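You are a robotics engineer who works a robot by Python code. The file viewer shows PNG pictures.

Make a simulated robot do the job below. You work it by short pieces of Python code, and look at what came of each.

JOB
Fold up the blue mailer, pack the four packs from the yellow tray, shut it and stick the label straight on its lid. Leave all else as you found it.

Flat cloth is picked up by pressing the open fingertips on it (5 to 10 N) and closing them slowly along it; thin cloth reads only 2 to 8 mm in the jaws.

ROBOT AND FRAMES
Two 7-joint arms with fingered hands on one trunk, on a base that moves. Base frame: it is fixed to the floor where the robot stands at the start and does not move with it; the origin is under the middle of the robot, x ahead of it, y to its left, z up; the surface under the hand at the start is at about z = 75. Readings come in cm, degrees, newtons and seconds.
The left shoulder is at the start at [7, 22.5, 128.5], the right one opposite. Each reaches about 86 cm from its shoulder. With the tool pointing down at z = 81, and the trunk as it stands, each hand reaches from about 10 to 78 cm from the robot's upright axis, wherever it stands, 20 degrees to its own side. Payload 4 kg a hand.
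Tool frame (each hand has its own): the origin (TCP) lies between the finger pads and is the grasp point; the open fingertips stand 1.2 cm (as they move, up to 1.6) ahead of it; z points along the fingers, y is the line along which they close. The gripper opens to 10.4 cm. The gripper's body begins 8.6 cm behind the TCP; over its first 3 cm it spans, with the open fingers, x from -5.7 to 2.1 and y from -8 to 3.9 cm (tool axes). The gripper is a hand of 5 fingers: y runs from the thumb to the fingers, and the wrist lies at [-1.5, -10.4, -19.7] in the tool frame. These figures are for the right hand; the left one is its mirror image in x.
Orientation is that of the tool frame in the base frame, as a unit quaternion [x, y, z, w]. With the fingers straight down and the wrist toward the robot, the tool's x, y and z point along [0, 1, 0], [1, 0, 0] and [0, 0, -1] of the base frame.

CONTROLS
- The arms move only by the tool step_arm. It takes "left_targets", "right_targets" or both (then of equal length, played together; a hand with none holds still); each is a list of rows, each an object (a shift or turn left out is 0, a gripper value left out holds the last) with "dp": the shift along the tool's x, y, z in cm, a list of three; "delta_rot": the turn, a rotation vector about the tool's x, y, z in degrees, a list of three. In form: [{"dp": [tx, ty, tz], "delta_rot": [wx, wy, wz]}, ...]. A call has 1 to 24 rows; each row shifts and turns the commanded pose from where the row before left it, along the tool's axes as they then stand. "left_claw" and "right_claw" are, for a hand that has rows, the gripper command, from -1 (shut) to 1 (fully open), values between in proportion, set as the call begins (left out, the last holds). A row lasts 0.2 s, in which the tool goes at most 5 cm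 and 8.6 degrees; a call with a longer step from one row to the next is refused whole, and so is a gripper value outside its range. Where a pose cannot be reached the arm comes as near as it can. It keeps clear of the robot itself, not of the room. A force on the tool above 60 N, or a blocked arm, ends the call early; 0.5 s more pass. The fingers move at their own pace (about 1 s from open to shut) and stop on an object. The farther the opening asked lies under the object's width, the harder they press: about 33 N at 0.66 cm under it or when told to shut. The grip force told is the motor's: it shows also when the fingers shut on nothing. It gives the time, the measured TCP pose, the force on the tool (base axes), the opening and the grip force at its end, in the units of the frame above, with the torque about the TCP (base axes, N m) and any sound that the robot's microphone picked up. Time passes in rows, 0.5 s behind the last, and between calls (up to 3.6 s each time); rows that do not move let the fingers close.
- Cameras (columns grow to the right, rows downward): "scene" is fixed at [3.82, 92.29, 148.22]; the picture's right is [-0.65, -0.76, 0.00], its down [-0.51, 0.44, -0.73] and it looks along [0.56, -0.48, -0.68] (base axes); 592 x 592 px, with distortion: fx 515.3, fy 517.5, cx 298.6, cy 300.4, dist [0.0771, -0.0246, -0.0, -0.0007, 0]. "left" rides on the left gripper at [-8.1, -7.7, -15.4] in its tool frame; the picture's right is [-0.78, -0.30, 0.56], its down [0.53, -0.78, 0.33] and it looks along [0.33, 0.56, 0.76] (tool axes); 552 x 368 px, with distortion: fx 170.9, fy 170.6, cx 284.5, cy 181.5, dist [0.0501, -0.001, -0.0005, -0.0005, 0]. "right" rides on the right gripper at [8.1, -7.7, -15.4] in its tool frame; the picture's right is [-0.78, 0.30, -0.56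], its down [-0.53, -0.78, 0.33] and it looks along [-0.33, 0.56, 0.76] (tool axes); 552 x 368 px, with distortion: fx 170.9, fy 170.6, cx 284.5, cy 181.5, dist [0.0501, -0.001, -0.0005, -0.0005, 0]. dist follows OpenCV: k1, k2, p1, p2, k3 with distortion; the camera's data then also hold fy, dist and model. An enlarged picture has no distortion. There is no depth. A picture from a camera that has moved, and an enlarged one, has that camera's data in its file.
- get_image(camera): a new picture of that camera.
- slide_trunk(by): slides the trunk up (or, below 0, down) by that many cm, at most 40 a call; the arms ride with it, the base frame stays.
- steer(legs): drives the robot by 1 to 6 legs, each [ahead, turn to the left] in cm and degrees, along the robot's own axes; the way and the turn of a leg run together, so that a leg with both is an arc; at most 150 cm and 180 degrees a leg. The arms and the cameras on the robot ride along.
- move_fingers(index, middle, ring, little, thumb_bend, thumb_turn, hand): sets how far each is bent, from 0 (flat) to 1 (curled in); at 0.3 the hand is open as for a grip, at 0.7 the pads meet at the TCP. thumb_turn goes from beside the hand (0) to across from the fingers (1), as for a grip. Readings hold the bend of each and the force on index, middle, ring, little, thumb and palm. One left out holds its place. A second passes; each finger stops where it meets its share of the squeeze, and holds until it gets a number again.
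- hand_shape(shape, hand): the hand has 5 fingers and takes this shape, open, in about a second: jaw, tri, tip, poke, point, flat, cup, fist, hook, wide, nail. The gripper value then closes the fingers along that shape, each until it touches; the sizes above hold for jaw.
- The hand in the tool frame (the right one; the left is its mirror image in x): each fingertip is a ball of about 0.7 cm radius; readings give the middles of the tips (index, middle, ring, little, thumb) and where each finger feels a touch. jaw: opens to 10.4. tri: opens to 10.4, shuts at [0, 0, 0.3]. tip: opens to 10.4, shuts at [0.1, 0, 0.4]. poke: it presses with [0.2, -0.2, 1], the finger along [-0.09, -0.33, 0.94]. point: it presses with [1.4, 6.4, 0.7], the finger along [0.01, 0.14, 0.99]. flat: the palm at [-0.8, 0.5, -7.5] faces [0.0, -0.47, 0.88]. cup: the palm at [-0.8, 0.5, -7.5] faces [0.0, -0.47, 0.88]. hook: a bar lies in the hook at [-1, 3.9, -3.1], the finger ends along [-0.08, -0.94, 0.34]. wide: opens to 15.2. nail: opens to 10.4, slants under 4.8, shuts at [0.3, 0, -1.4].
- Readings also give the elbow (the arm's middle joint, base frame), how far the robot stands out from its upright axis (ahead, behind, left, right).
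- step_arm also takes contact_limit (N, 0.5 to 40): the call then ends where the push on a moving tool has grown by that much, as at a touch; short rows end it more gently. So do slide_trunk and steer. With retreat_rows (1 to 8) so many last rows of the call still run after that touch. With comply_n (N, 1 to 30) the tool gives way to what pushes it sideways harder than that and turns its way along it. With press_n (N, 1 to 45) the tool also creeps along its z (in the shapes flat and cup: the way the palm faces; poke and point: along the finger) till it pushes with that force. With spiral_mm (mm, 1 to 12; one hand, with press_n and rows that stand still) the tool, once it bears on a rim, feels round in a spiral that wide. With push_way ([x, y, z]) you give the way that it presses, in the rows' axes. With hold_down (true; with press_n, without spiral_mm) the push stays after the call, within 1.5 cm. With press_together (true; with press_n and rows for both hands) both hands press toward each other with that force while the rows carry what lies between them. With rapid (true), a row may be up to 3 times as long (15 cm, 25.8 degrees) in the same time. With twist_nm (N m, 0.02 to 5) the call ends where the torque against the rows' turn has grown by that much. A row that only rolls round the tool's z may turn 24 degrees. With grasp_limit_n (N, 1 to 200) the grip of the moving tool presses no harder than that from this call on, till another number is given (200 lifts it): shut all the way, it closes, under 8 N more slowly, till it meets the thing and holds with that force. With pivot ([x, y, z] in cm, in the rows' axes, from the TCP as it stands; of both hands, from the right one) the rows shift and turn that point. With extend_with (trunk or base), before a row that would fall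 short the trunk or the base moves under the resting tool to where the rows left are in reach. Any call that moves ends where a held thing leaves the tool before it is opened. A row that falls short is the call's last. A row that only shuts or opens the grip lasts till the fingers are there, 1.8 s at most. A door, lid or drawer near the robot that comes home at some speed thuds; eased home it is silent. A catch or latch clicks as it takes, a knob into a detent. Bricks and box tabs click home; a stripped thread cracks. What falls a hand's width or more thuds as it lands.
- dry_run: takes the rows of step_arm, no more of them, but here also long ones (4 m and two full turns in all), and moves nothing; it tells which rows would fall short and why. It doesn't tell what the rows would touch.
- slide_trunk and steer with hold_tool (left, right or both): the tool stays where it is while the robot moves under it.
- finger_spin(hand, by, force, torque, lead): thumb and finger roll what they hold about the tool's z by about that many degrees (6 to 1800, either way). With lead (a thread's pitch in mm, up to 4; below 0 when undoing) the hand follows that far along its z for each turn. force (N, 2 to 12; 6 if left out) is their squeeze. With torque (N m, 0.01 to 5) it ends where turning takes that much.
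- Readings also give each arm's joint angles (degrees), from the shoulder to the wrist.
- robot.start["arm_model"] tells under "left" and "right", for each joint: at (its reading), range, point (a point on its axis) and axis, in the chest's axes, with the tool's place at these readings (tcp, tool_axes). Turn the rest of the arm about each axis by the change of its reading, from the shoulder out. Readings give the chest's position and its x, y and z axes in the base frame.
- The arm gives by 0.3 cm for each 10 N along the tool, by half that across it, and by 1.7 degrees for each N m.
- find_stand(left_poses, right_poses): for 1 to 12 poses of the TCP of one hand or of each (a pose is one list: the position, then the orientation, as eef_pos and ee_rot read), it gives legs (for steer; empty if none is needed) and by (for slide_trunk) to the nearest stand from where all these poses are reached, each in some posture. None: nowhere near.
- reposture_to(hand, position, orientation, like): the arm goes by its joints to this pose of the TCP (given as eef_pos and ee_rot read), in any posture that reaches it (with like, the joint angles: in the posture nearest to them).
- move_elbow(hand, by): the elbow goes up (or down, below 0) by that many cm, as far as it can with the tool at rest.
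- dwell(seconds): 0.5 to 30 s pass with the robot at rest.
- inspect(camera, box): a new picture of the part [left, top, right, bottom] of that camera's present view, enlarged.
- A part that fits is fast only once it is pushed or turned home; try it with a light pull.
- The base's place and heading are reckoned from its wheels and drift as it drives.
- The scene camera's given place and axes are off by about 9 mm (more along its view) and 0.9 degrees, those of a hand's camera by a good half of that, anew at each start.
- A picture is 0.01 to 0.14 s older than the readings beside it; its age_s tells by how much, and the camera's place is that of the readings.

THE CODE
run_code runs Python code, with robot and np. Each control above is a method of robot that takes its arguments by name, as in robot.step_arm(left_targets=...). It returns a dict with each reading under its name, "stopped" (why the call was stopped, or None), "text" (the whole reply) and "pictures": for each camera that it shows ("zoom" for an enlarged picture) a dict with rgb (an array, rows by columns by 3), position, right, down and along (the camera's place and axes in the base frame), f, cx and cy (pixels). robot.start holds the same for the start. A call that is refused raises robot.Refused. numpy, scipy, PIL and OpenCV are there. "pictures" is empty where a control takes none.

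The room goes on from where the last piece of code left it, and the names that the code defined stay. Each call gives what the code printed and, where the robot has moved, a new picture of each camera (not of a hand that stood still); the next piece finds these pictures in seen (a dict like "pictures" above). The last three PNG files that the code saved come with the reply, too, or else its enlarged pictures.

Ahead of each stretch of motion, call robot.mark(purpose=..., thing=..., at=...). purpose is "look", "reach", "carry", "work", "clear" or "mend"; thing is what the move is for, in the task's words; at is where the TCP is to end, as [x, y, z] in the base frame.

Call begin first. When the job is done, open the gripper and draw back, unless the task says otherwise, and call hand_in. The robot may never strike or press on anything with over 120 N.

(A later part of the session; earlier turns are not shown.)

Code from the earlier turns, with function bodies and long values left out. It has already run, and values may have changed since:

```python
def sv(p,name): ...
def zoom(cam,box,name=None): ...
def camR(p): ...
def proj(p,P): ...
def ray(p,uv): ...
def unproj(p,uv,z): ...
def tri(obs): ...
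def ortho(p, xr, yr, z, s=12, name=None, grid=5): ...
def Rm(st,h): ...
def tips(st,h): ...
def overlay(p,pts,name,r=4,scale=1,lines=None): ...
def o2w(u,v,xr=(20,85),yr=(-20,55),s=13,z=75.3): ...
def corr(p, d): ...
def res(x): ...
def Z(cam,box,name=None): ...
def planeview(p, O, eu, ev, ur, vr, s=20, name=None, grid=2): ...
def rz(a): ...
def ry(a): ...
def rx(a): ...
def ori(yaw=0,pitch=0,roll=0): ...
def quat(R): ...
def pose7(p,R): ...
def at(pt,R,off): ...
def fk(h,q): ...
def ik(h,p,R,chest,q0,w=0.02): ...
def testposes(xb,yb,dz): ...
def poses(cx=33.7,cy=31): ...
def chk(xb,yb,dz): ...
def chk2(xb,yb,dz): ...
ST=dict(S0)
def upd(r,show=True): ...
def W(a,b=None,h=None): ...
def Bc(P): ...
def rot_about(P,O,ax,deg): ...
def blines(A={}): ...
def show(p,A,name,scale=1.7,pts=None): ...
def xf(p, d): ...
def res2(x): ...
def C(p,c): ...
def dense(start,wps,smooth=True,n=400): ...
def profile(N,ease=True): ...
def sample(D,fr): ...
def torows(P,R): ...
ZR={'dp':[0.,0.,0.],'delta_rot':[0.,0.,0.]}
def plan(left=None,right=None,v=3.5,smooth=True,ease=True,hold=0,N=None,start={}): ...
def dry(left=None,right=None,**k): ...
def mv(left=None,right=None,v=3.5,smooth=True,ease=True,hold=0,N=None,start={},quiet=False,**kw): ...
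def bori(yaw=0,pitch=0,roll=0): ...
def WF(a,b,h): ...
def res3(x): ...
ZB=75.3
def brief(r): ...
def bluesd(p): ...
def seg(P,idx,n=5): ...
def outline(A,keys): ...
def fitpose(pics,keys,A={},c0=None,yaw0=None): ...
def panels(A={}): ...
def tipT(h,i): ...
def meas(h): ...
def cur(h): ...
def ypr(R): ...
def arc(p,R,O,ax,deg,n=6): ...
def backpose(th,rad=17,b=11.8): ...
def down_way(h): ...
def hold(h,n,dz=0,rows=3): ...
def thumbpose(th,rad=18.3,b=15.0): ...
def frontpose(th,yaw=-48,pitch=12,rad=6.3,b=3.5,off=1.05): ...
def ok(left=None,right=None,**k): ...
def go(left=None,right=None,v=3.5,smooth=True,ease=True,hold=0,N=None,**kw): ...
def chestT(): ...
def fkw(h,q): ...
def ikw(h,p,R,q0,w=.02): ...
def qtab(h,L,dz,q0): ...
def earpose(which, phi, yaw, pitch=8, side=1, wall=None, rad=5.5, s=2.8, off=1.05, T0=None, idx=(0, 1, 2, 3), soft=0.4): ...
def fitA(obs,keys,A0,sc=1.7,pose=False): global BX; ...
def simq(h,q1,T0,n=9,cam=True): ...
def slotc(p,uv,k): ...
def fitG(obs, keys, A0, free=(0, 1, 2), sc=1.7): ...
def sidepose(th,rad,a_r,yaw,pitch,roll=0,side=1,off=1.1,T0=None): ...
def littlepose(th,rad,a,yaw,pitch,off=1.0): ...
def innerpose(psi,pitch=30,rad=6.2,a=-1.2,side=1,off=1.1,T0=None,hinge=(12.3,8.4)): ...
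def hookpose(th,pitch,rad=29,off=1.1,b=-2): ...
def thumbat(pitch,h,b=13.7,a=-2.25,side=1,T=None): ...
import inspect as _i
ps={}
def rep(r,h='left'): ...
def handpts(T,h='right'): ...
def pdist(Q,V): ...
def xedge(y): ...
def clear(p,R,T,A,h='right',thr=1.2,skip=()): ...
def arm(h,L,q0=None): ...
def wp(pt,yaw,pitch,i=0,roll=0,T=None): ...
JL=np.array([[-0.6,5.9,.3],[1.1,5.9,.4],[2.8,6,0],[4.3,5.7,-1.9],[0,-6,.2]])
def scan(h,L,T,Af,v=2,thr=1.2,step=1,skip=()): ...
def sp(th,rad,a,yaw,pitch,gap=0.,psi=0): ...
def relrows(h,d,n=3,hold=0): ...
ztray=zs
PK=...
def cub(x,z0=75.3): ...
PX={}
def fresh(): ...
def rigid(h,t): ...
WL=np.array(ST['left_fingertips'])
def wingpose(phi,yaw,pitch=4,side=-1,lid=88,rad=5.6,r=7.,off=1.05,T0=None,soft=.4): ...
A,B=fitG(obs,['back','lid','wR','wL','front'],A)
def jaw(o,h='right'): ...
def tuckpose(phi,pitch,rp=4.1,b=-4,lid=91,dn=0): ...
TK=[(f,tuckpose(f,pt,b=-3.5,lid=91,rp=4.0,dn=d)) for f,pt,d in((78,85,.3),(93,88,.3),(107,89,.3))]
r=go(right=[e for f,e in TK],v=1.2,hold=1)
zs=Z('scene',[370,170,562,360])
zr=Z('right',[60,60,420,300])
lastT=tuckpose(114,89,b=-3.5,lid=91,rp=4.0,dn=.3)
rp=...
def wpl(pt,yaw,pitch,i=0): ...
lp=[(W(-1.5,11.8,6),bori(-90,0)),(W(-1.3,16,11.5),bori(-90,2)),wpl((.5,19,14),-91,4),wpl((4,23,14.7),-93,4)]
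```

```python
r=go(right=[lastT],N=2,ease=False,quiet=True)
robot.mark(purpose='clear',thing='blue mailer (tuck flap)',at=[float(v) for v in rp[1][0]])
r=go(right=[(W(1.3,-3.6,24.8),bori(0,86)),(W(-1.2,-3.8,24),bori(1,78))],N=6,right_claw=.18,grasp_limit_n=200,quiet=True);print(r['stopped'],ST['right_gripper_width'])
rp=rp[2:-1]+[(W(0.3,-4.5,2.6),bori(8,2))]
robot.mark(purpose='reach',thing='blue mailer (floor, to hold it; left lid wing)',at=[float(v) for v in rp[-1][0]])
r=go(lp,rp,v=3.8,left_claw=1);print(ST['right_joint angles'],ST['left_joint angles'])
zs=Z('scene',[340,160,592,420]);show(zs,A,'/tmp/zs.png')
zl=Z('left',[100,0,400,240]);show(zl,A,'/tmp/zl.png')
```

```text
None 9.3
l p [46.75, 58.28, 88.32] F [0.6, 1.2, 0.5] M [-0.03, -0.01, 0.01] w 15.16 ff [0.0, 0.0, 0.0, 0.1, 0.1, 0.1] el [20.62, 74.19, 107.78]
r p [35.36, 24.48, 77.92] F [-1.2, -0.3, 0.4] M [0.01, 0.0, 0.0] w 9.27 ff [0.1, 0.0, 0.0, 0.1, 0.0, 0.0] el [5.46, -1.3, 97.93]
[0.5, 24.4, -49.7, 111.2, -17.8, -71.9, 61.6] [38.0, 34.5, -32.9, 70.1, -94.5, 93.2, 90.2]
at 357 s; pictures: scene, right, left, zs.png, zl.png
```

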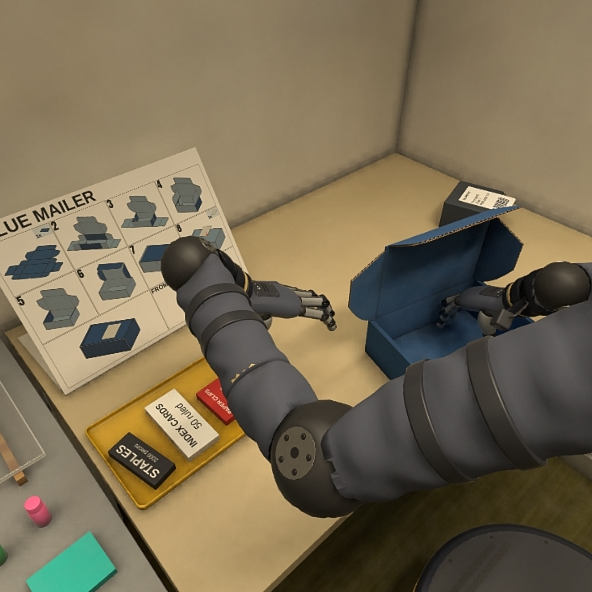

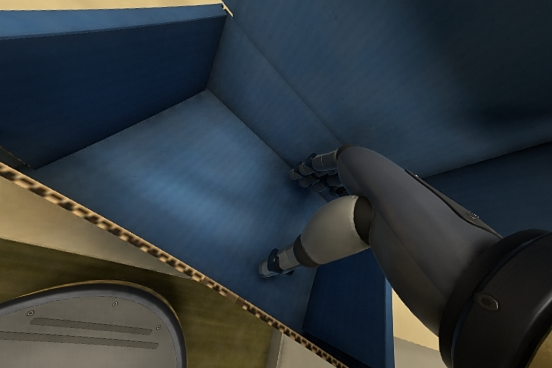

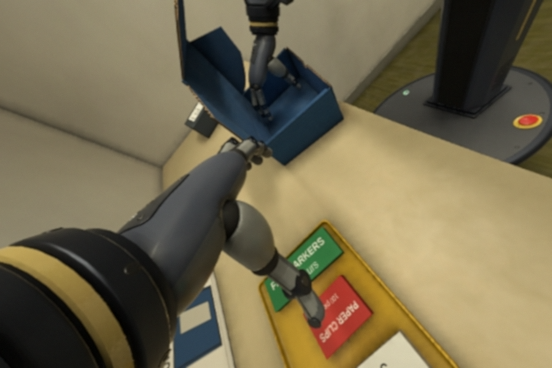

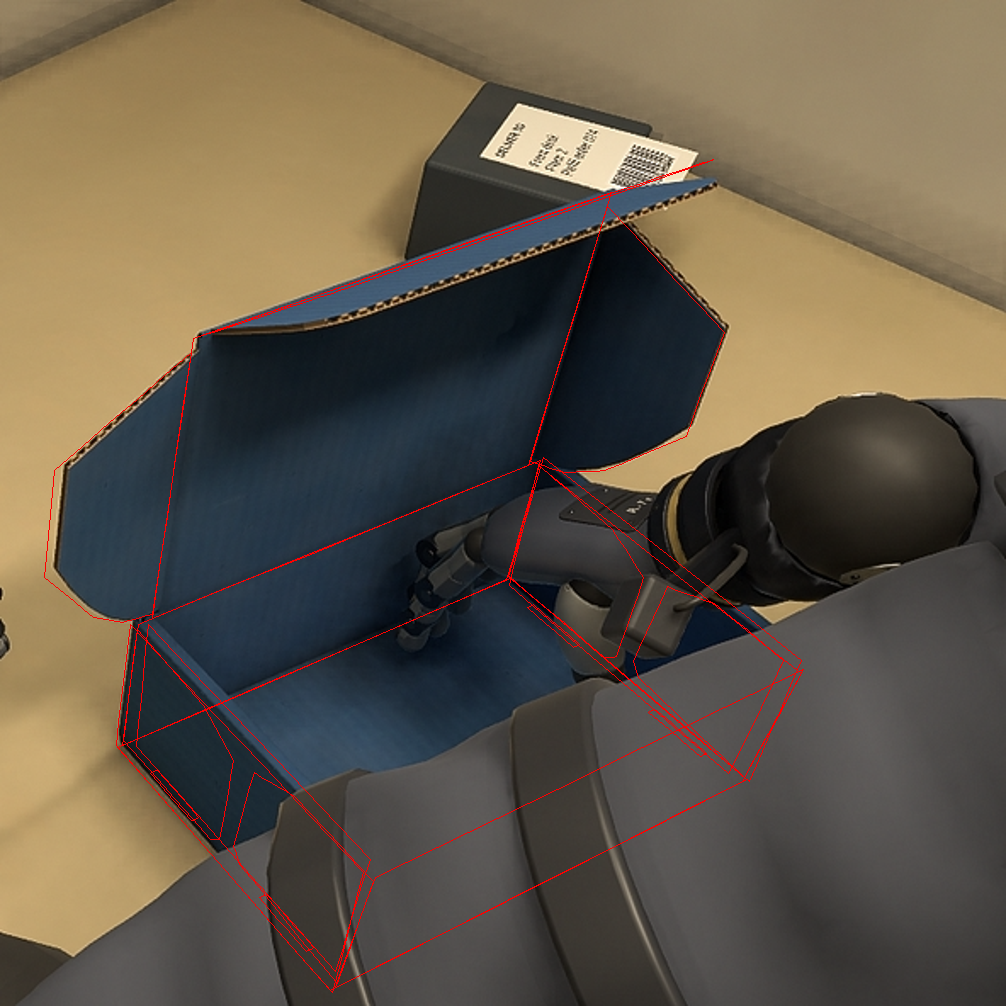

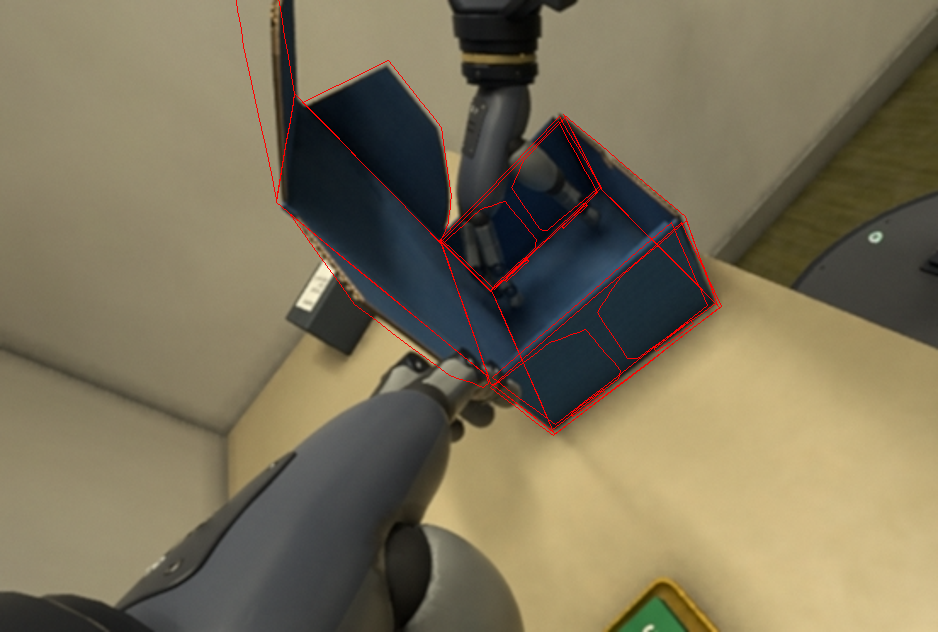

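```python
trayL1=Z('left',[245,215,465,368]);sv(trayL1,'/tmp/tl1.png')
A.update(tuck=55)
p,R=cur('right');d=rz(-4)@[4.7,0,0];Rh=ori(-2,2.5,3)
robot.mark(purpose='work',thing='blue mailer (push it back onto the table and hold its floor)',at=[float(v) for v in p+d+[0,0,-1.2]])
r=go(right=[(p+d*.5+[0,0,-.3],R),(p+d+[0,0,-.95],Rh)],v=1.2,quiet=True)
r=robot.step_arm(right_targets=[ZR]*6,press_n=30,push_way=down_way('right'),hold_down=True);upd(r);rep(r,'right')
zs=Z('scene',[330,160,582,420]);sv(zs,'/tmp/zs.png')
zl=Z('left',[100,0,400,240]);sv(zl,'/tmp/zl.png')
```

```text
* left_mean force [-0.14, -0.01, 0.02]
  * right_mean force [-3.11, -0.94, 21.14]
  * right_still pressing with 30
  * right_touch [None, [-1.58, 4.96, 1.11], None, None, [-0.33, -6.07, 0.81]]
l p [46.64, 58.4, 88.38] F [0.1, 0.2, 0.3] M [0.0, 0.01, -0.03] w 15.16 ff [0.0, 0.0, 0.0, 0.0, 0.0, 0.0] el [20.62, 74.19, 107.78]
r p [40.17, 24.24, 76.38] F [-2.8, -2.6, 28.7] M [-0.16, 0.79, -0.07] w 8.74 ff [0.0, 9.1, 0.1, 0.0, 21.7, 0.1] el [8.18, -0.69, 97.64]
['clock: 360.6']
bend [0.38, 0.38, 0.35, 0.37, 0.35, 0.99] tips [[9.7, -2.38, 0.79], [9.99, -4.22, 0.79], [10.68, -5.75, 1.15], [10.58, -7.26, 2.64], [-0.43, -4.67, 0.74]]
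at 361 s; pictures: scene, right, tl1.png, zs.png, zl.png
```

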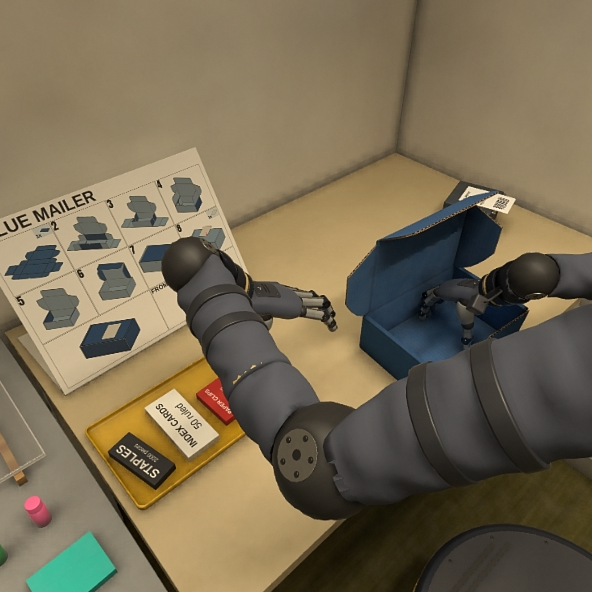

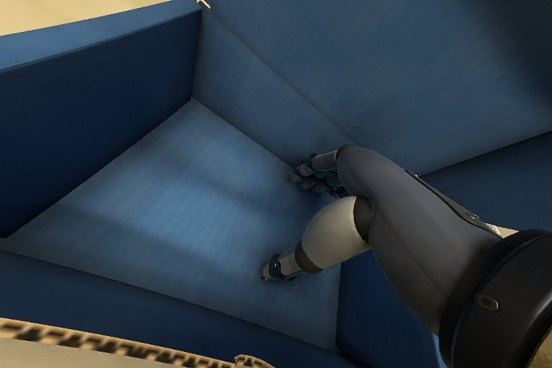

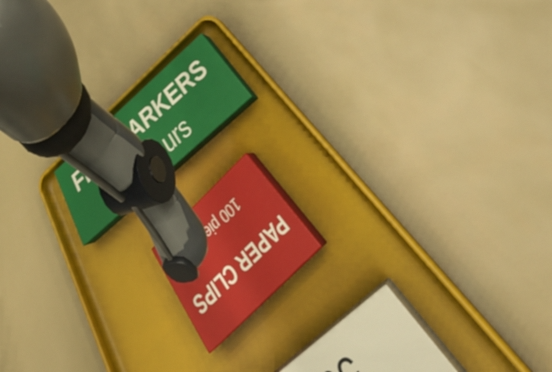

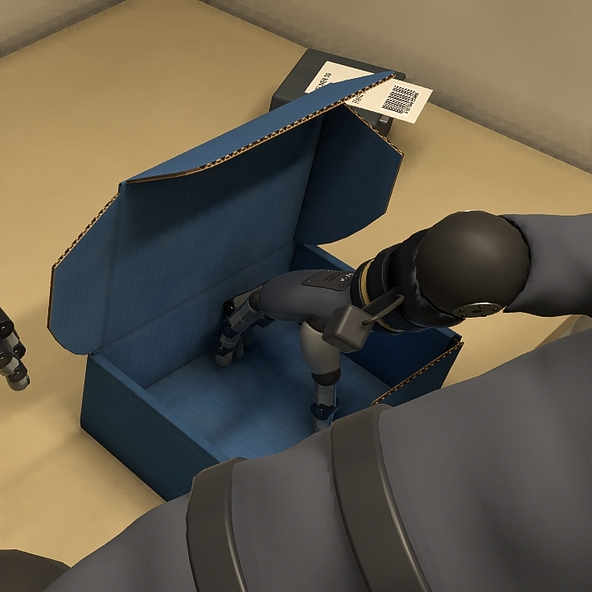

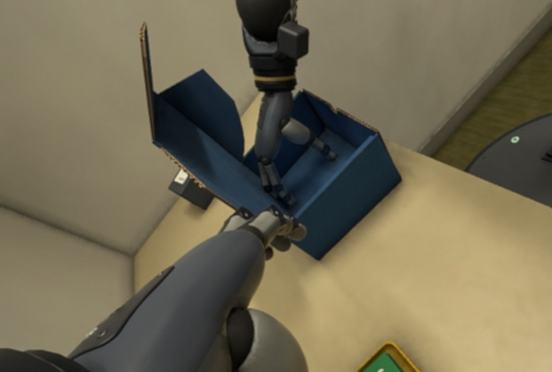

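```python
BX={'c':np.array([38.8,28.3,ZB]),'yaw':0.}
obs=[(zs,(121,183),'lid',2),(zs,(52,267),'wL',4),(zs,(49,328),'wL',3),(zs,(402,154),'wR',4),(zs,(386,212),'wR',3),(zs,(461,341),'front',3),(zs,(91,353),'back',2),(zs,(298,244),'back',3),
     (zl,(378,132),'front',2),(zl,(302,90),'front',3),(zl,(203,68),'wR',4)]
A,B=fitG(obs,['lid','wL','wR','front'],A,sc=1);BX.update(B)
show(zs,A,'/tmp/zs.png')
WL=np.array(ST['left_fingertips'])
WG=[(f,wingpose(f,y,4,side=1,lid=l,rad=q,r=rr)) for f,y,l,q,rr in((12,-96,93,5.6,7),(24,-96,98,5.7,7),(40,-95,98,5.6,7),(58,-94,97,5.5,7),(80,-92,96,5.3,7),(100,-91,95,5.2,7.4),(120,-90,92,5.1,7.6),(138,-90,89,5,7.6),(150,-90,87,5,7.6),(160,-90,87,5,7.6))]
pre=wingpose(10,-96,4,side=1,lid=91,rad=5.6,off=1.9)
lp=[wpl((5.8,22.5,14.8),-95,4),wpl((9.3,20.6,15),-96,4),pre]
print(np.round(Bc(tips(ST,'left')),1));scan('left',lp,WL,A,v=2)
for f,(p,R) in WG: print(f,np.round(Bc(p+WL@R.T)[[0,3,4]],1).tolist(),clear(p,R,WL,dict(A,wL=f),'left',thr=1.5))
arm('left',lp+[e for f,e in WG[::3]])
Pr,_=handpts(np.array(ST['right_fingertips']));p,R=meas('right');Wr=p+Pr[:,:3]@R.T
Pl,_=handpts(WL,'left');p,R=WG[-1][1];Wl=p+Pl[:,:3]@R.T
print('hand gap',(np.linalg.norm(Wr[:,None]-Wl[None],axis=2)-Pr[:,3][:,None]-Pl[:,3][None]).min(), ok(left=lp+[e for f,e in WG],N=24))
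```

```text
{'lid': -0.2, 'wL': 10.3, 'wR': 83.0, 'front': 86.5} {'c': array([39.16, 27.03, 75.3 ]), 'yaw': np.float64(-2.339829934831671)} roll,pitch,z [0. 0. 0.] res [-1.6 -0.1  0.1  0.1 -1.6  2.5  1.7 -0.7 -0.8  2.5  0.7  0.6  1.7  0.4  0.2 -5.3 -1.3  0.6  0.1 -0.  -2.1 -1.5]
[[ 4.1 23.8 15.1]
 [ 5.7 23.4 14.9]
 [ 7.2 23.  15.2]
 [ 9.3 23.3 17.3]
 [ 7.8 40.  14. ]]
7 / 8 [10.7 17.6 15. ] {'wL': ('f0', 1.2)}
8 / 8 [10.5 17.  15. ] {'wL': ('f0', 0.9)}
12 [[7.6, 17.1, 15.1], [12.8, 17.1, 17.4], [9.9, 33.6, 13.9]] {'wL': ('f0', -0.3)}
24 [[5.8, 17.1, 14.9], [11.0, 17.1, 17.2], [8.1, 33.5, 13.6]] {'wL': ('f0', -0.8)}
40 [[4.3, 16.5, 14.7], [9.5, 16.6, 17.0], [6.3, 32.9, 13.4]] {'wL': ('f0', -0.6)}
58 [[2.9, 15.4, 14.6], [8.1, 15.6, 16.9], [4.6, 31.9, 13.3]] {'wL': ('f0', -0.3)}
80 [[1.0, 13.6, 14.6], [6.2, 14.0, 16.8], [2.1, 30.2, 13.3]] {'wL': ('f0', 0.1)}
100 [[-1.0, 11.8, 14.5], [4.2, 12.3, 16.8], [-0.2, 28.4, 13.2]] {'wL': ('f2', 0.2)}
120 [[-1.7, 9.6, 14.0], [3.5, 10.2, 16.3], [-1.1, 26.2, 12.7]] {'wL': ('f3', 0.3)}
138 [[-0.9, 8.0, 13.8], [4.2, 8.6, 16.0], [-0.4, 24.6, 12.5]] {'wL': ('f3', 0.1)}
150 [[-0.0, 7.2, 13.7], [5.1, 7.7, 16.0], [0.5, 23.7, 12.5]] {'wL': ('f3', -0.2)}
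160 [[0.6, 6.6, 13.7], [5.8, 7.1, 15.9], [1.2, 23.2, 12.4]] {'lid': ('f3', 1.1), 'wL': ('f3', -0.2)}
  q [ 37  33 -32  70 -95  89  94] e 0.0 el [ 20.  73. 107.] wr [ 50.  69. 107.]
  q [ 44  27 -34  60 -97  90  91] e 0.0 el [ 23.  70. 108.] wr [ 54.  67. 107.]
  q [ 42  26 -35  64 -99  88  96] e 0.0 el [ 23.  70. 108.] wr [ 54.  63. 107.]
  q [ 40  27 -35  68 -98  88  98] e 0.0 el [ 22.  70. 107.] wr [ 52.  63. 107.]
  q [ 31  32 -33  84 -99  84 106] e 0.0 el [ 18.  72. 105.] wr [ 47.  62. 107.]
  q [  22   31  -35   99 -106   78  120] e 0.0 el [ 14.  72. 103.] wr [ 41.  56. 106.]
  q [  26   26  -37   93 -109   78  120] e 0.0 el [ 17.  69. 102.] wr [ 43.  53. 106.]
hand gap 5.676908353843072 True
at 361 s; pictures: scene, zs.png
```

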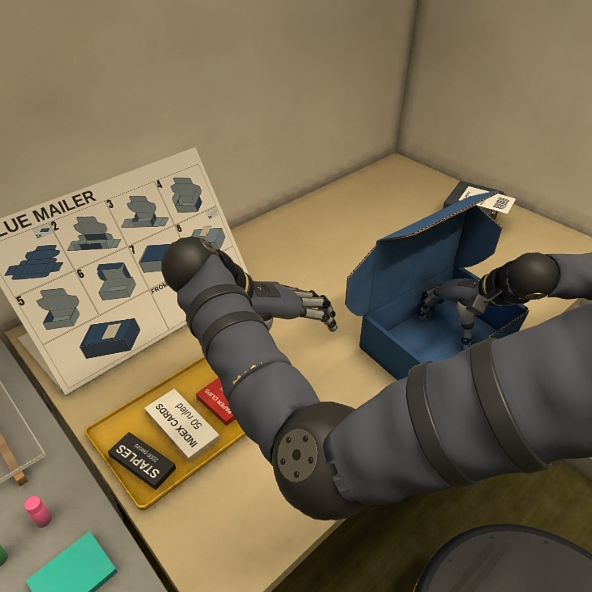

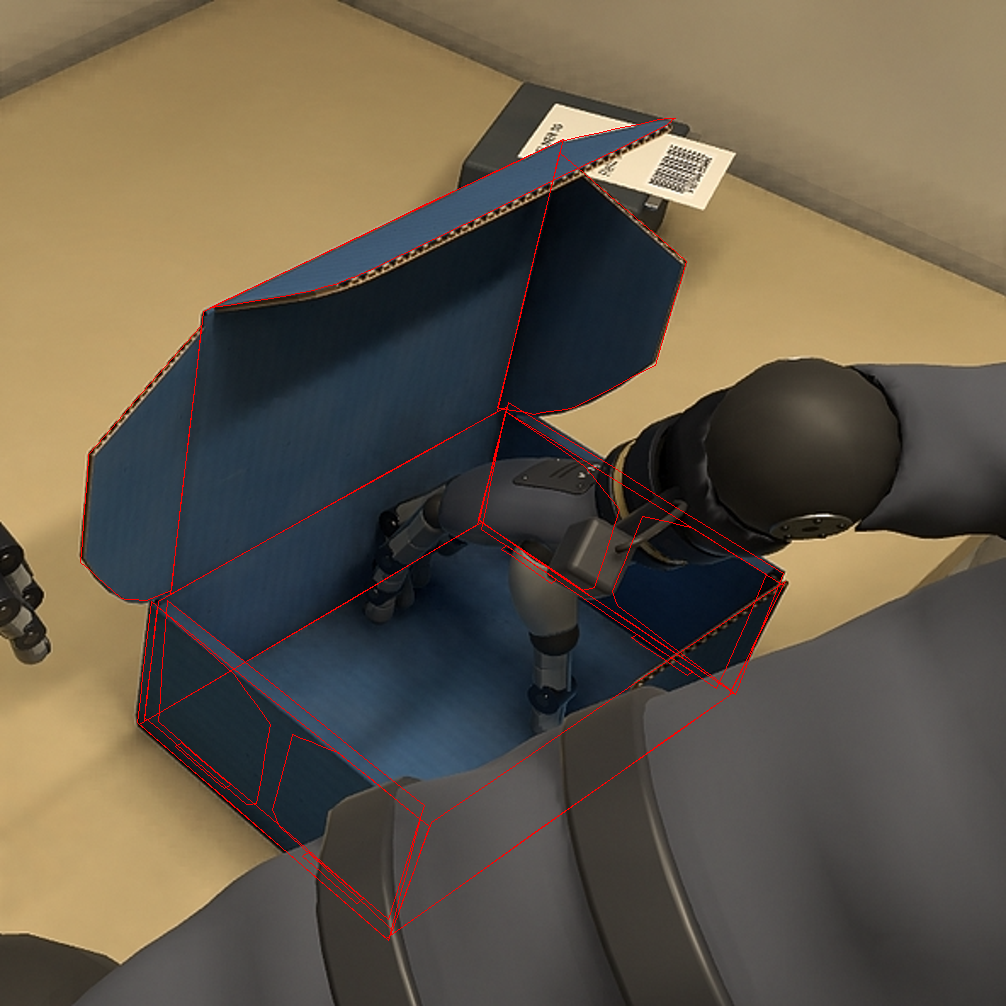

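```python
robot.mark(purpose='reach',thing='blue mailer (left lid wing)',at=[float(v) for v in pre[0]])
r=go(left=lp,v=3,quiet=True);assert not r['stopped']
robot.mark(purpose='work',thing='blue mailer (fold the left lid wing in)',at=[float(v) for v in WG[-1][1][0]])
r=go(left=[e for f,e in WG[:-1]],v=1.3,hold=1);rep(r)
A.update(wL=145,lid=-1)
zs=Z('scene',[330,160,582,420]);show(zs,A,'/tmp/zs.png')
zl=Z('left',[60,0,400,240]);show(zl,A,'/tmp/zl.png')
zr=Z('right',[120,0,480,160]);show(zr,A,'/tmp/zr.png')
```

```text
* left_touch [None, None, None, [4.99, 8.42, -3.81], None]
  * right_still pressing with 30
  * right_touch [None, [-1.58, 4.84, 1.19], None, None, [-0.29, -6.17, 0.79]]
l p [40.21, 42.19, 86.9] F [-0.6, 0.7, 0.7] M [-0.1, -0.02, -0.02] w 15.12 ff [0.0, 0.0, 0.0, 1.4, 0.1, 0.1] el [16.16, 69.7, 102.21]
r p [40.2, 24.4, 76.34] F [-0.2, -2.6, 29.4] M [-0.15, 0.88, -0.12] w 8.65 ff [0.0, 8.6, 0.0, 0.0, 21.4, 0.1] el [8.35, -0.59, 97.73]
['clock: 366.3']
bend [0.14, 0.16, 0.13, 0.0, 0.0, 1.0] tips [[-0.15, 7.02, 13.56], [1.48, 6.95, 13.5], [3.14, 6.93, 13.85], [5.07, 7.69, 15.98], [0.37, 23.7, 12.45]]
at 366 s; pictures: scene, left, zs.png, zl.png, zr.png
```

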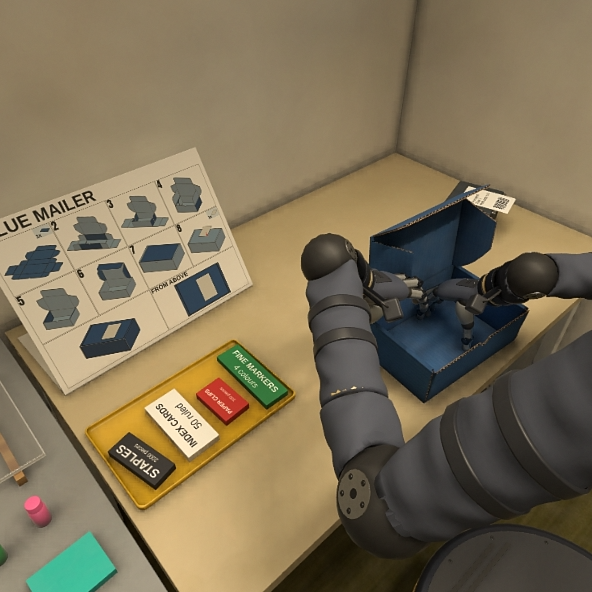

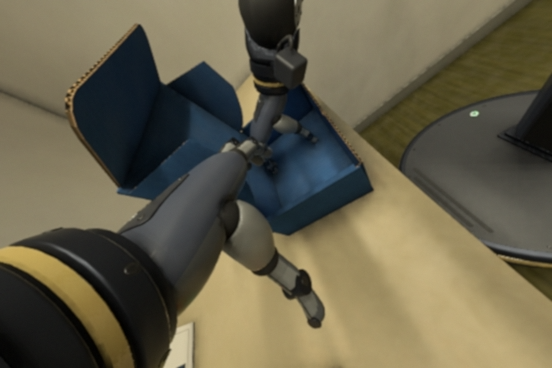

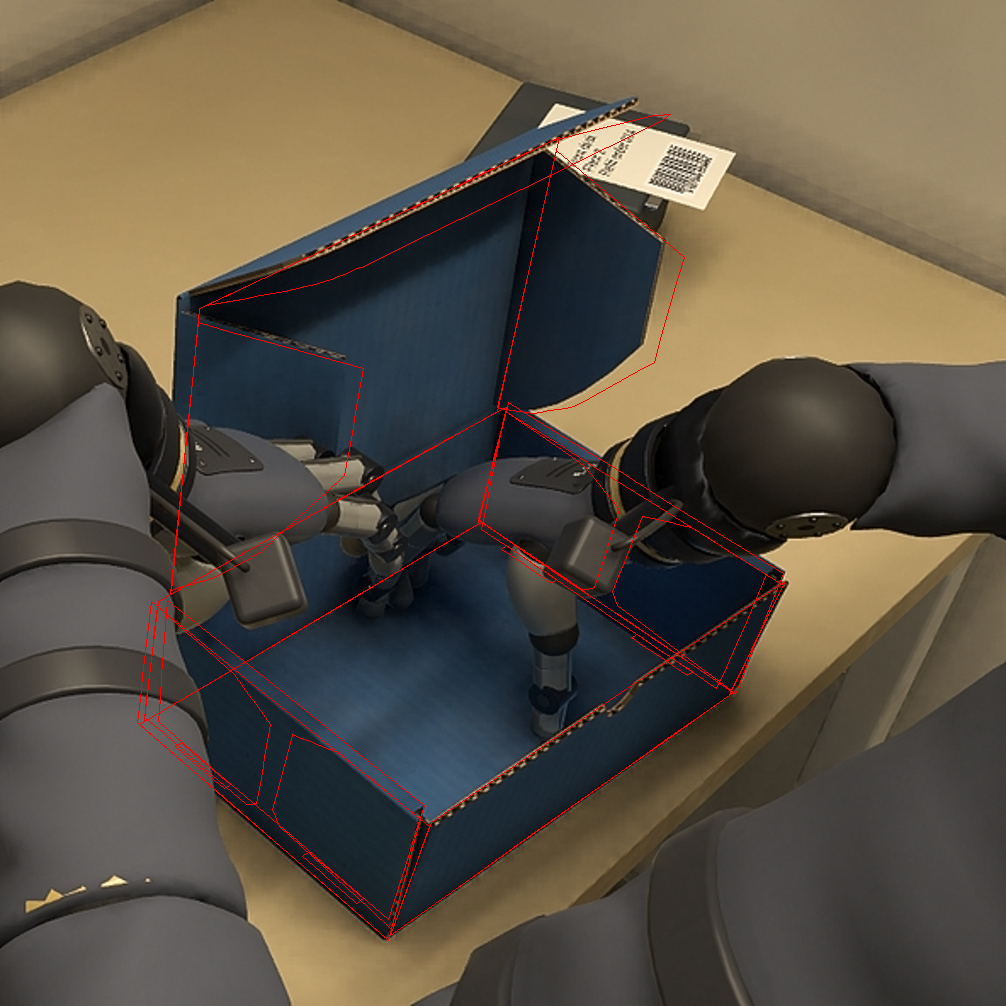

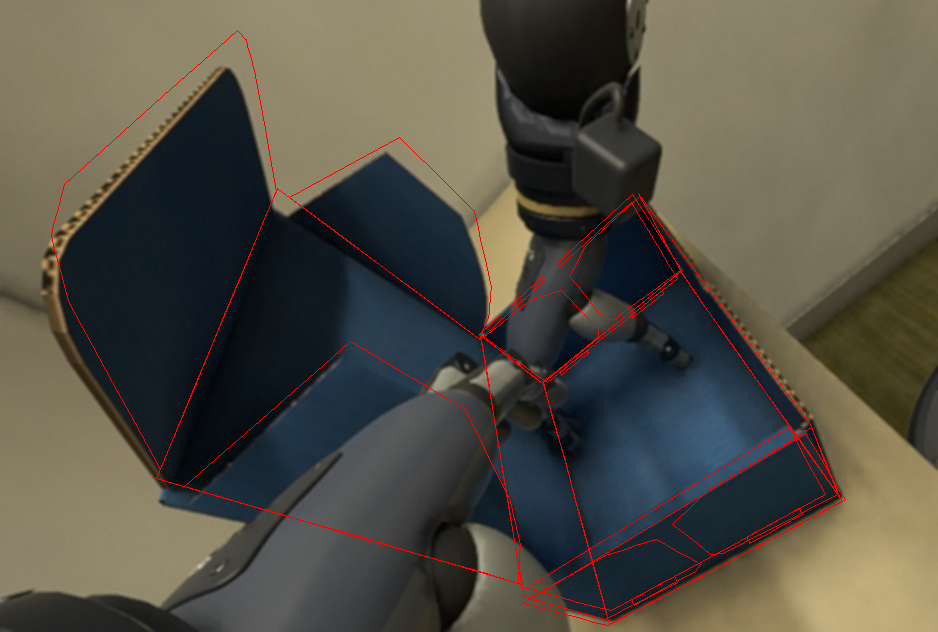

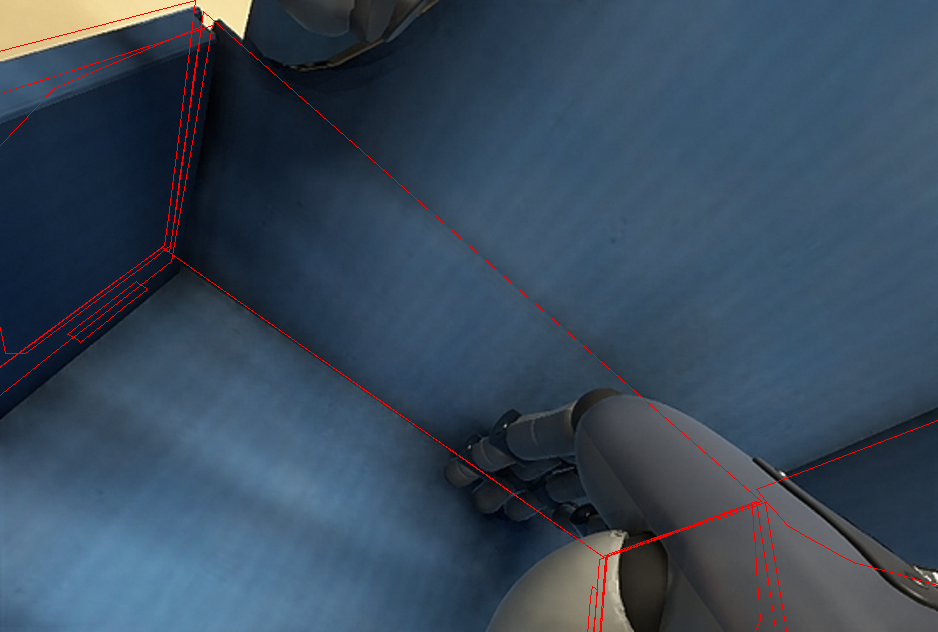

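```python
obs=[(zs,(179,298),'lid',2),(zs,(346,356),'wL',4),(zs,(662,240),'wR',4),(zs,(643,343),'wR',3),(zl,(386,152),'wR',4),(zl,(342,357),'wL',4),(zl,(162,490),'lid',2),(zl,(273,208),'lid',3)]
A2,B=fitG(obs,['lid','wL','wR'],A,free=())
# packs: add the hand camera's view
PL={'markers':{2:(204,33),3:(257,96),0:(86,245)},'clips':{2:(249,153),3:(325,243),0:(210,351)},'cards':{2:(387,281)}}
for k,d in PL.items():
    for i,uv in d.items(): print(k,i,np.round(tri([(ztray,PK[k][0][i]),(trayL1,uv)])[0] if isinstance(tri([(ztray,PK[k][0][i]),(trayL1,uv)]),tuple) else tri([(ztray,PK[k][0][i]),(trayL1,uv)]),2),np.round(cub(PX[k])[0][i],2))
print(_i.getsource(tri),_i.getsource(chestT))
```

```text
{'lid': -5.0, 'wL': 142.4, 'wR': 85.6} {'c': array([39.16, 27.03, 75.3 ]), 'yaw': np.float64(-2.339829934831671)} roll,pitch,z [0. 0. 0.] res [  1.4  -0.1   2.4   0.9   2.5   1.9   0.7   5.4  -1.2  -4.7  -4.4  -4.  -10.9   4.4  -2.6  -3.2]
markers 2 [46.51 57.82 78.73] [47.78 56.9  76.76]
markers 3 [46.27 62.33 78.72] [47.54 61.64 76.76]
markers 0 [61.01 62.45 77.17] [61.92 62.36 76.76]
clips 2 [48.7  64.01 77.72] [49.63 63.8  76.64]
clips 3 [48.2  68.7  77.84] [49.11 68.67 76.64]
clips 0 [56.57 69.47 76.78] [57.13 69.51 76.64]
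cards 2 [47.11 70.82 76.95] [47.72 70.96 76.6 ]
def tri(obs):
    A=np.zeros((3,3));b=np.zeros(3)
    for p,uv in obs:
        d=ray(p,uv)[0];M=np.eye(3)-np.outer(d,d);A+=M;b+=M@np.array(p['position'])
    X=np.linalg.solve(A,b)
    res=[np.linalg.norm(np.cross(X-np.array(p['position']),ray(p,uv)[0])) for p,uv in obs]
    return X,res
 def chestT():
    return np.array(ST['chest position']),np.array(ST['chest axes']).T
at 366 s; pictures: none, as the robot has not moved
```

```python
c0=list(ST['chest position'])
def ikT(h,p,R,q0,dz):
    ST['chest position']=[c0[0],c0[1],c0[2]+dz]
    try: return ikw(h,p,R,q0)
    finally: ST['chest position']=c0
for dz in(0,-8,-14):
  print('dz',dz)
  for off,q0 in((90,[30,10,-20,60,-60,-70,110]),(-90,[30,20,-20,60,80,-80,-80])):
    for k,x in PX.items():
        q,e,el=ikT('left',np.array([x[0],x[1],76.4]),ori(x[2]+off),q0,dz);print('  ',off,k,np.round(q).astype(int),np.round(e,1),np.round(el))
  for pt in((.5,0,1),(-5.5,10,10.5)):
    q,e,el=ikT('left',W(*pt),bori(0),[5,15,-40,110,0,-75,40],dz);print('   place',np.round(q).astype(int),np.round(e,1),np.round(el))
```

```text
dz 0
   90 markers [ 38  -7  -4  40 -40 -86 104] 0.0 [ 24.  52. 104.]
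   90 clips [ 35  -1  -1  46 -37 -86 100] 0.0 [ 23.  56. 103.]
   90 cards [ 37   6   1  42 -33 -80  94] 0.0 [ 23.  60. 104.]
   90 staples [ 43  13   5  29 -33 -78 101] 0.0 [ 25.  64. 107.]
   -90 markers [  55   13  -28    8   72  -73 -114] 0.3 [ 30.  63. 112.]
   -90 clips [  54   20  -26    7   74  -75 -118] 0.4 [ 28.  67. 112.]
   -90 cards [  54   25  -24    7   72  -75 -123] 2.6 [ 27.  70. 113.]
   -90 staples [  52   32  -20    7   75  -72 -121] 3.1 [ 25.  73. 113.]
   place [ 10  -3 -52  84 -22 -68  52] 0.0 [ 9. 53. 97.]
   place [  1  13 -47 120 -16 -84  43] 0.0 [ 4. 61. 96.]
dz -8
   90 markers [ 36  -7  -4  59 -40 -99  94] 0.0 [23. 52. 95.]
   90 clips [ 33  -1  -1  64 -37 -99  90] 0.0 [22. 56. 94.]
   90 cards [ 35   7   1  60 -32 -93  85] 0.0 [22. 60. 95.]
   90 staples [ 39  13   7  52 -32 -93  90] 0.0 [23. 64. 97.]
   -90 markers [ 46  23 -27  44  72 -85 -92] 0.0 [ 25.  68. 101.]
   -90 clips [ 45  29 -24  42  74 -86 -96] 0.0 [ 24.  71. 101.]
   -90 cards [  62   27  -27    7   72  -86 -119] 0.5 [ 29.  70. 108.]
   -90 staples [  59   34  -23    7   75  -83 -116] 0.9 [ 26.  74. 108.]
   place [ 12  -3 -51  97 -19 -82  47] 0.0 [10. 52. 89.]
   place [   8    9  -46  129  -13 -100   39] 0.0 [ 8. 60. 88.]
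dz -14
   90 markers [  37   -7   -5   68  -41 -107   87] 0.0 [24. 52. 90.]
   90 clips [  35    0   -1   72  -38 -107   84] 0.0 [23. 56. 89.]
   90 cards [  36    7    2   69  -33 -102   79] 0.0 [23. 60. 90.]
   90 staples [  39   13    8   62  -33 -101   84] 0.0 [24. 64. 91.]
   -90 markers [ 47  26 -26  55  73 -91 -84] 0.0 [25. 70. 95.]
   -90 clips [ 45  32 -23  53  75 -92 -88] 0.0 [23. 73. 96.]
   -90 cards [  56   33  -25   30   74  -94 -105] 0.0 [ 26.  74. 101.]
   -90 staples [  57   39  -22   22   75  -91 -106] 0.0 [ 25.  76. 102.]
   place [ 15  -5 -51 104 -18 -92  44] 0.0 [12. 52. 83.]
   place [  16    6  -46  134  -10 -113   37] 0.0 [12. 58. 83.]
at 366 s; pictures: none, as the robot has not moved
```

```python
A.update(lid=0,wL=84)
lastW=wingpose(163,-90,4,side=1,lid=86,rad=5,r=7.6)
lp0=[wpl((-1,11.5,14.6),-90,4),wpl((-2.5,16.5,15.5),-88,5)]
lp1=[wpl((-6.5,21,17),-80,10)]
q=arm('left',lp0+lp1)
for uv,z in(((253,286),75),((67,393),75)): print('board',np.round(unproj(C(ps['scene'],'scene'),uv,z),1))
pE,RE=np.array([46,75,88.]),ori(70,5)
q1,e,el=ikw('left',pE,RE,[20,5,0,80,-30,-85,80]);print(np.round(q1),e,el)
for t in np.linspace(0,1,11):
    p,R,pts=fkw('left',q+(q1-q)*t);P,N=handpts(WL,'left');Wd=p+P[:,:3]@R.T
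    print(round(t,1),np.round(p),'xmax',round((Wd[:,0]+P[:,3]).max(),1),'zmin',round((Wd[:,2]-P[:,3]).min(),1),clear(p,R,WL,A,'left',thr=5))
J9=np.array(ST['right_fingertips'])
Rh=bori(90,24,3)
rp=[(W(-.5,-3,6),bori(5,3)),(W(-4,-4.5,12),bori(22,6)),(W(-7.5,-10,13.5),bori(52,12)),(W(-7,-16,11.5),bori(80,20)),(at(W(-4.3,-12.4,10.2),Rh,J9[1]),Rh)]
scan('right',rp,J9,A,v=2.5);arm('right',rp);print(np.round(Bc(rp[-1][0]+J9@Rh.T),2))
```

```text
q [  23   33  -33   97 -104   80  118] e 0.0 el [ 14.  73. 103.] wr [ 42.  58. 107.]
  q [ 18  39 -27 101 -99  79 115] e 0.0 el [ 11.  76. 104.] wr [ 40.  64. 107.]
  q [  0  48 -13 110 -91  72 114] e 0.0 el [  3.  80. 106.] wr [ 33.  70. 107.]
board [[75.9 44.3 75. ]]
board [[72.8 86.1 75. ]]
[ 12.  14.  -0.  98. -25. -93.  62.] 0.0004667812476343841 [10.68 63.79 97.84]
0.0 [33. 56. 89.] xmax 39.3 zmin 88.5 {}
0.1 [40. 53. 94.] xmax 45.9 zmin 90.5 {}
0.2 [47. 52. 99.] xmax 51.5 zmin 93.8 {}
0.3 [ 53.  55. 104.] xmax 56.4 zmin 97.3 {}
0.4 [ 57.  60. 108.] xmax 59.8 zmin 99.9 {}
0.5 [ 59.  66. 109.] xmax 61.5 zmin 100.9 {}
0.6 [ 59.  72. 107.] xmax 62.1 zmin 99.9 {}
0.7 [ 58.  77. 104.] xmax 61.1 zmin 97.2 {}
0.8 [55. 79. 98.] xmax 58.6 zmin 93.6 {}
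0.9 [51. 78. 93.] xmax 54.8 zmin 90.1 {}
1.0 [46. 75. 88.] xmax 52.8 zmin 87.9 {}
0 / 25 [ 5.8 -4.  -0.8] {'floor': ('th', -0.7), 'front': ('th', 1.2), 'back': ('f1', 0.3), 'table': ('th', -1.6)}
1 / 25 [ 5.7 -3.9  0.2] {'floor': ('th', -0.9), 'front': ('th', 1.1), 'back': ('f1', 0.4), 'table': ('th', -0.6)}
2 / 25 [ 5.3 -3.8  2.2] {'floor': ('th', 0.9), 'front': ('th', 0.9), 'back': ('f1', 0.8)}
3 / 25 [ 4.8 -3.7  4.6] {'front': ('th', 0.6)}
4 / 25 [ 4.1 -3.5  6.8] {'front': ('th', 0.6)}
5 / 25 [ 3.2 -3.4  8.8] {'front': ('th', 0.5)}
6 / 25 [ 2.2 -3.4 10.5] {'front': ('th', 0.9)}
25 / 25 [ -4.3 -12.4  10.2] {'oR': ('f1', 1.1)}
  q [  6  26 -48 113 -10 -72  55] e 0.0 el [ 8. -3. 99.] wr [ 27.  22. 100.]
  q [  6  40 -49 129   1 -67  46] e 0.0 el [  8. -10. 103.] wr [ 24.  17. 106.]
  q [ 12  70 -58 130  23 -26  27] e 0.0 el [  8. -20. 116.] wr [ 23.   6. 106.]
  q [ 40  76 -86 109 -32  28  72] e 0.0 el [ 11. -21. 121.] wr [ 29.  -5. 102.]
  q [ 41  67 -85  91 -29  48  65] e 0.0 el [ 14. -19. 118.] wr [35. -7. 98.]
[[ -6.   -12.13  10.37]
 [ -4.3  -12.4   10.2 ]
 [ -2.5  -12.06  10.71]
 [ -1.03 -12.91  11.97]
 [ -5.16 -22.03   6.23]]
at 366 s; pictures: scene
```

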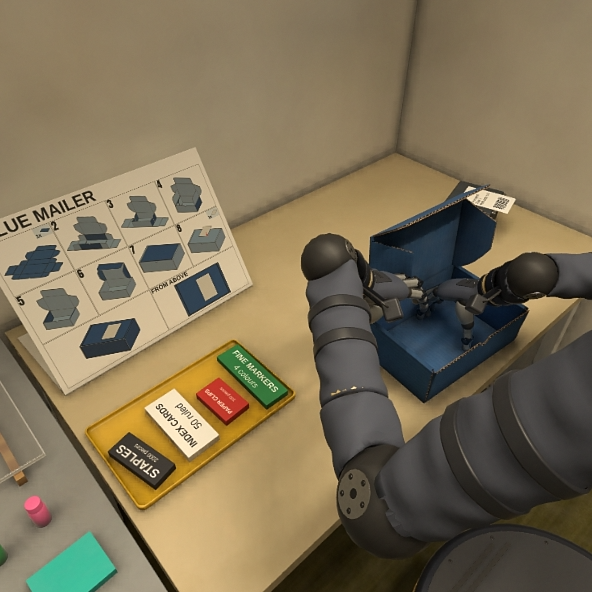

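```python
def simj(h,qa,qb,T,thr=3):
    for t in np.linspace(0,1,11):
        p,R,pts=fkw(h,qa+(qb-qa)*t);P,N=handpts(T,h);Wd=p+P[:,:3]@R.T
        print(round(t,1),np.round(p),'xmax',round((Wd[:,0]+P[:,3]).max(),1),'zmin',round((Wd[:,2]-P[:,3]).min(),1),clear(p,R,T,A,h,thr=thr))
pE,RE=np.array([53,74.3,84.]),ori(93,0,-3)
qE,e,el=ikw('left',pE,RE,[30,8,0,62,-32,-90,85]);print(np.round(qE),e,el);simj('left',q,qE,WL,5)
rp0=[(W(.2,-3,6),bori(3,2)),(W(-3,-3.8,11.5),bori(12,4)),(W(-7,-5.5,14),bori(25,8))]
scan('right',rp0,J9,A,v=2.5);qa=arm('right',rp0)
pH=at(W(-4.3,-12.9,12),Rh,J9[1])
qH,e,el=ikw('right',pH,Rh,[-5,28,10,100,85,-90,-80]);print(np.round(qH),e,el);simj('right',qa,qH,J9)
```

```text
[ 30.   7.   1.  67. -31. -92.  85.] 0.00010719743544333731 [ 20.2   60.42 101.48]
0.0 [33. 56. 89.] xmax 39.3 zmin 88.5 {}
0.1 [42. 54. 93.] xmax 48.0 zmin 90.1 {}
0.2 [50. 55. 98.] xmax 55.2 zmin 92.9 {}
0.3 [ 57.  59. 103.] xmax 61.5 zmin 95.8 {}
0.4 [ 62.  64. 106.] xmax 65.4 zmin 97.9 {}
0.5 [ 64.  71. 106.] xmax 67.2 zmin 98.4 {}
0.6 [ 65.  77. 104.] xmax 67.5 zmin 97.0 {}
0.7 [64. 81. 99.] xmax 65.9 zmin 94.1 {}
0.8 [61. 82. 94.] xmax 62.8 zmin 90.3 {}
0.9 [57. 80. 88.] xmax 62.1 zmin 86.8 {}
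1.0 [53. 74. 84.] xmax 63.3 zmin 84.6 {}
0 / 11 [ 5.8 -4.  -0.8] {'floor': ('th', -0.7), 'front': ('th', 1.2), 'back': ('f1', 0.3), 'table': ('th', -1.6)}
1 / 11 [ 5.8 -3.9  0.1] {'floor': ('f1', -0.8), 'back': ('f1', 0.3), 'table': ('th', -0.7)}
2 / 11 [ 5.7 -3.9  1.9] {'floor': ('th', 0.7), 'back': ('f1', 0.4), 'lid': ('f1', 1.1), 'table': ('th', 1.2)}
3 / 11 [ 5.4 -3.8  4.1] {'back': ('f1', 0.7), 'lid': ('f1', 0.7)}
4 / 11 [ 5.  -3.7  6.3] {'lid': ('f1', 1.1)}
6 / 11 [ 2.9 -3.7 10.3] {'front': ('th', 1.2)}
  q [  7  25 -47 112  -9 -73  55] e 0.0 el [ 9. -2. 99.] wr [ 28.  22. 101.]
  q [  6  33 -47 126  -4 -76  50] e 0.0 el [  8.  -6. 100.] wr [ 25.  20. 106.]
  q [  1  46 -48 136  -1 -65  46] e 0.0 el [  6. -12. 105.] wr [ 20.  15. 107.]
[ -4.  28.   8.  93.  89. -95. -86.] 0.0002605694081220387 [ 4.03 -4.94 99.54]
0.0 [32. 22. 89.] xmax 38.9 zmin 87.6 {}
0.1 [33. 19. 87.] xmax 39.9 zmin 85.8 {'wR': ('f3', 2.0)}
0.2 [33. 17. 85.] xmax 40.4 zmin 83.4 {'front': ('th', 2.2), 'efR': ('th', 2.5), 'ebR': ('f2', 3.0), 'wR': ('f3', 0.3), 'oR': ('f2', 2.2), 'iR': ('f2', 1.6)}
0.3 [33. 15. 84.] xmax 40.6 zmin 81.5 {'efR': ('f2', 0.8), 'ebR': ('f2', 0.7), 'wR': ('f3', -0.7), 'oR': ('f2', 0.4), 'iR': ('f2', -0.3)}
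0.4 [33. 13. 83.] xmax 40.6 zmin 80.3 {'efR': ('f2', -0.3), 'ebR': ('f2', -0.2), 'wR': ('f3', 0.2), 'oR': ('f2', -0.6), 'iR': ('f2', -0.8)}
0.5 [32. 12. 82.] xmax 40.5 zmin 79.8 {'efR': ('f1', -0.8), 'ebR': ('f2', -0.1), 'wR': ('f2', 1.0), 'oR': ('f2', -0.8), 'iR': ('f2', -1.0)}
0.6 [32. 11. 82.] xmax 40.3 zmin 79.9 {'front': ('f0', 2.7), 'efR': ('f2', -0.9), 'ebR': ('f3', 0.4), 'wR': ('f2', 1.5), 'oR': ('f1', -0.8), 'iR': ('f2', -0.9)}
0.7 [32. 11. 83.] xmax 40.2 zmin 80.6 {'front': ('f0', 2.0), 'efR': ('f1', -0.8), 'ebR': ('f3', 0.8), 'wR': ('f2', 1.8), 'oR': ('f2', -0.8), 'iR': ('f1', -0.8)}
0.8 [32. 10. 83.] xmax 40.0 zmin 82.0 {'front': ('f0', 1.6), 'efR': ('f2', -0.8), 'ebR': ('f3', 1.9), 'wR': ('f2', 1.8), 'oR': ('f1', -0.7), 'iR': ('f0', -0.8)}
0.9 [33. 10. 84.] xmax 39.7 zmin 82.1 {'front': ('f0', 2.1), 'efR': ('f1', 0.8), 'wR': ('f3', 1.6), 'oR': ('f1', 0.4), 'iR': ('f1', 0.5)}
1.0 [33. 10. 86.] xmax 39.3 zmin 82.5 {'wR': ('f3', 1.5), 'oR': ('f1', 2.9)}
at 366 s; pictures: scene
```

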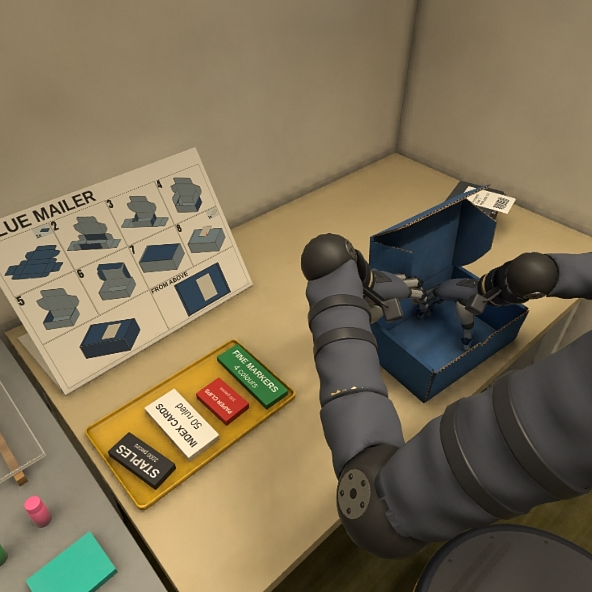

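```python
rp0=[(W(.2,-3,6),bori(3,2)),(W(-3,-4,11.7),bori(12,4)),(W(-8,-7,16),bori(28,8))]
qa=arm('right',rp0)
pH=at(W(-6.5,-14,15),Rh,J9[1])
qH,e,el=ikw('right',pH,Rh,[-5,28,10,100,85,-90,-80]);print(np.round(qH),e,el);simj('right',qa,qH,J9)
print(ok(lp1,rp0,v=3.5))
```

```text
q [  7  25 -47 112  -9 -73  55] e 0.0 el [ 9. -2. 99.] wr [ 28.  22. 101.]
  q [  6  33 -47 127  -4 -76  50] e 0.0 el [  8.  -6. 101.] wr [ 25.  20. 106.]
  q [  1  52 -46 141   3 -63  45] e 0.0 el [  6. -14. 107.] wr [ 20.  13. 109.]
[ -8.  30.  12. 101.  92. -97. -82.] 0.0001411063853305548 [  1.85  -6.12 100.24]
0.0 [31. 20. 91.] xmax 37.8 zmin 89.6 {}
0.1 [32. 18. 89.] xmax 38.8 zmin 88.2 {'wR': ('f3', 1.7)}
0.2 [32. 16. 88.] xmax 39.4 zmin 86.0 {'wR': ('f3', 0.2)}
0.3 [32. 14. 86.] xmax 39.6 zmin 84.3 {'efR': ('f1', 1.8), 'wR': ('f3', 0.1), 'oR': ('f1', 1.4), 'iR': ('f1', 1.1)}
0.4 [32. 12. 86.] xmax 39.5 zmin 83.2 {'efR': ('f1', 0.2), 'ebR': ('f2', 2.4), 'wR': ('f2', 0.4), 'oR': ('f1', -0.1), 'iR': ('f1', -0.2)}
0.5 [31. 11. 85.] xmax 39.3 zmin 82.8 {'front': ('f0', 2.7), 'efR': ('f1', -0.2), 'ebR': ('f2', 2.5), 'wR': ('f2', 0.9), 'oR': ('f1', -0.6), 'iR': ('f0', -0.6)}
0.6 [31. 11. 85.] xmax 39.0 zmin 83.0 {'front': ('f0', 1.8), 'efR': ('f0', -0.1), 'wR': ('f2', 1.6), 'oR': ('f1', -0.4), 'iR': ('f0', -0.5)}
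0.7 [31. 10. 86.] xmax 38.7 zmin 83.7 {'front': ('f0', 1.3), 'efR': ('f1', 0.7), 'wR': ('f3', 2.1), 'oR': ('f1', 0.3), 'iR': ('f0', 0.4)}
0.8 [31. 10. 86.] xmax 38.3 zmin 85.1 {'front': ('f0', 2.1), 'efR': ('f1', 2.0), 'wR': ('f3', 2.5), 'oR': ('f1', 1.6), 'iR': ('f2', 1.8)}
0.9 [31.  9. 87.] xmax 37.8 zmin 85.1 {}
1.0 [31.  9. 89.] xmax 37.1 zmin 85.5 {}
True
at 366 s; pictures: scene
```

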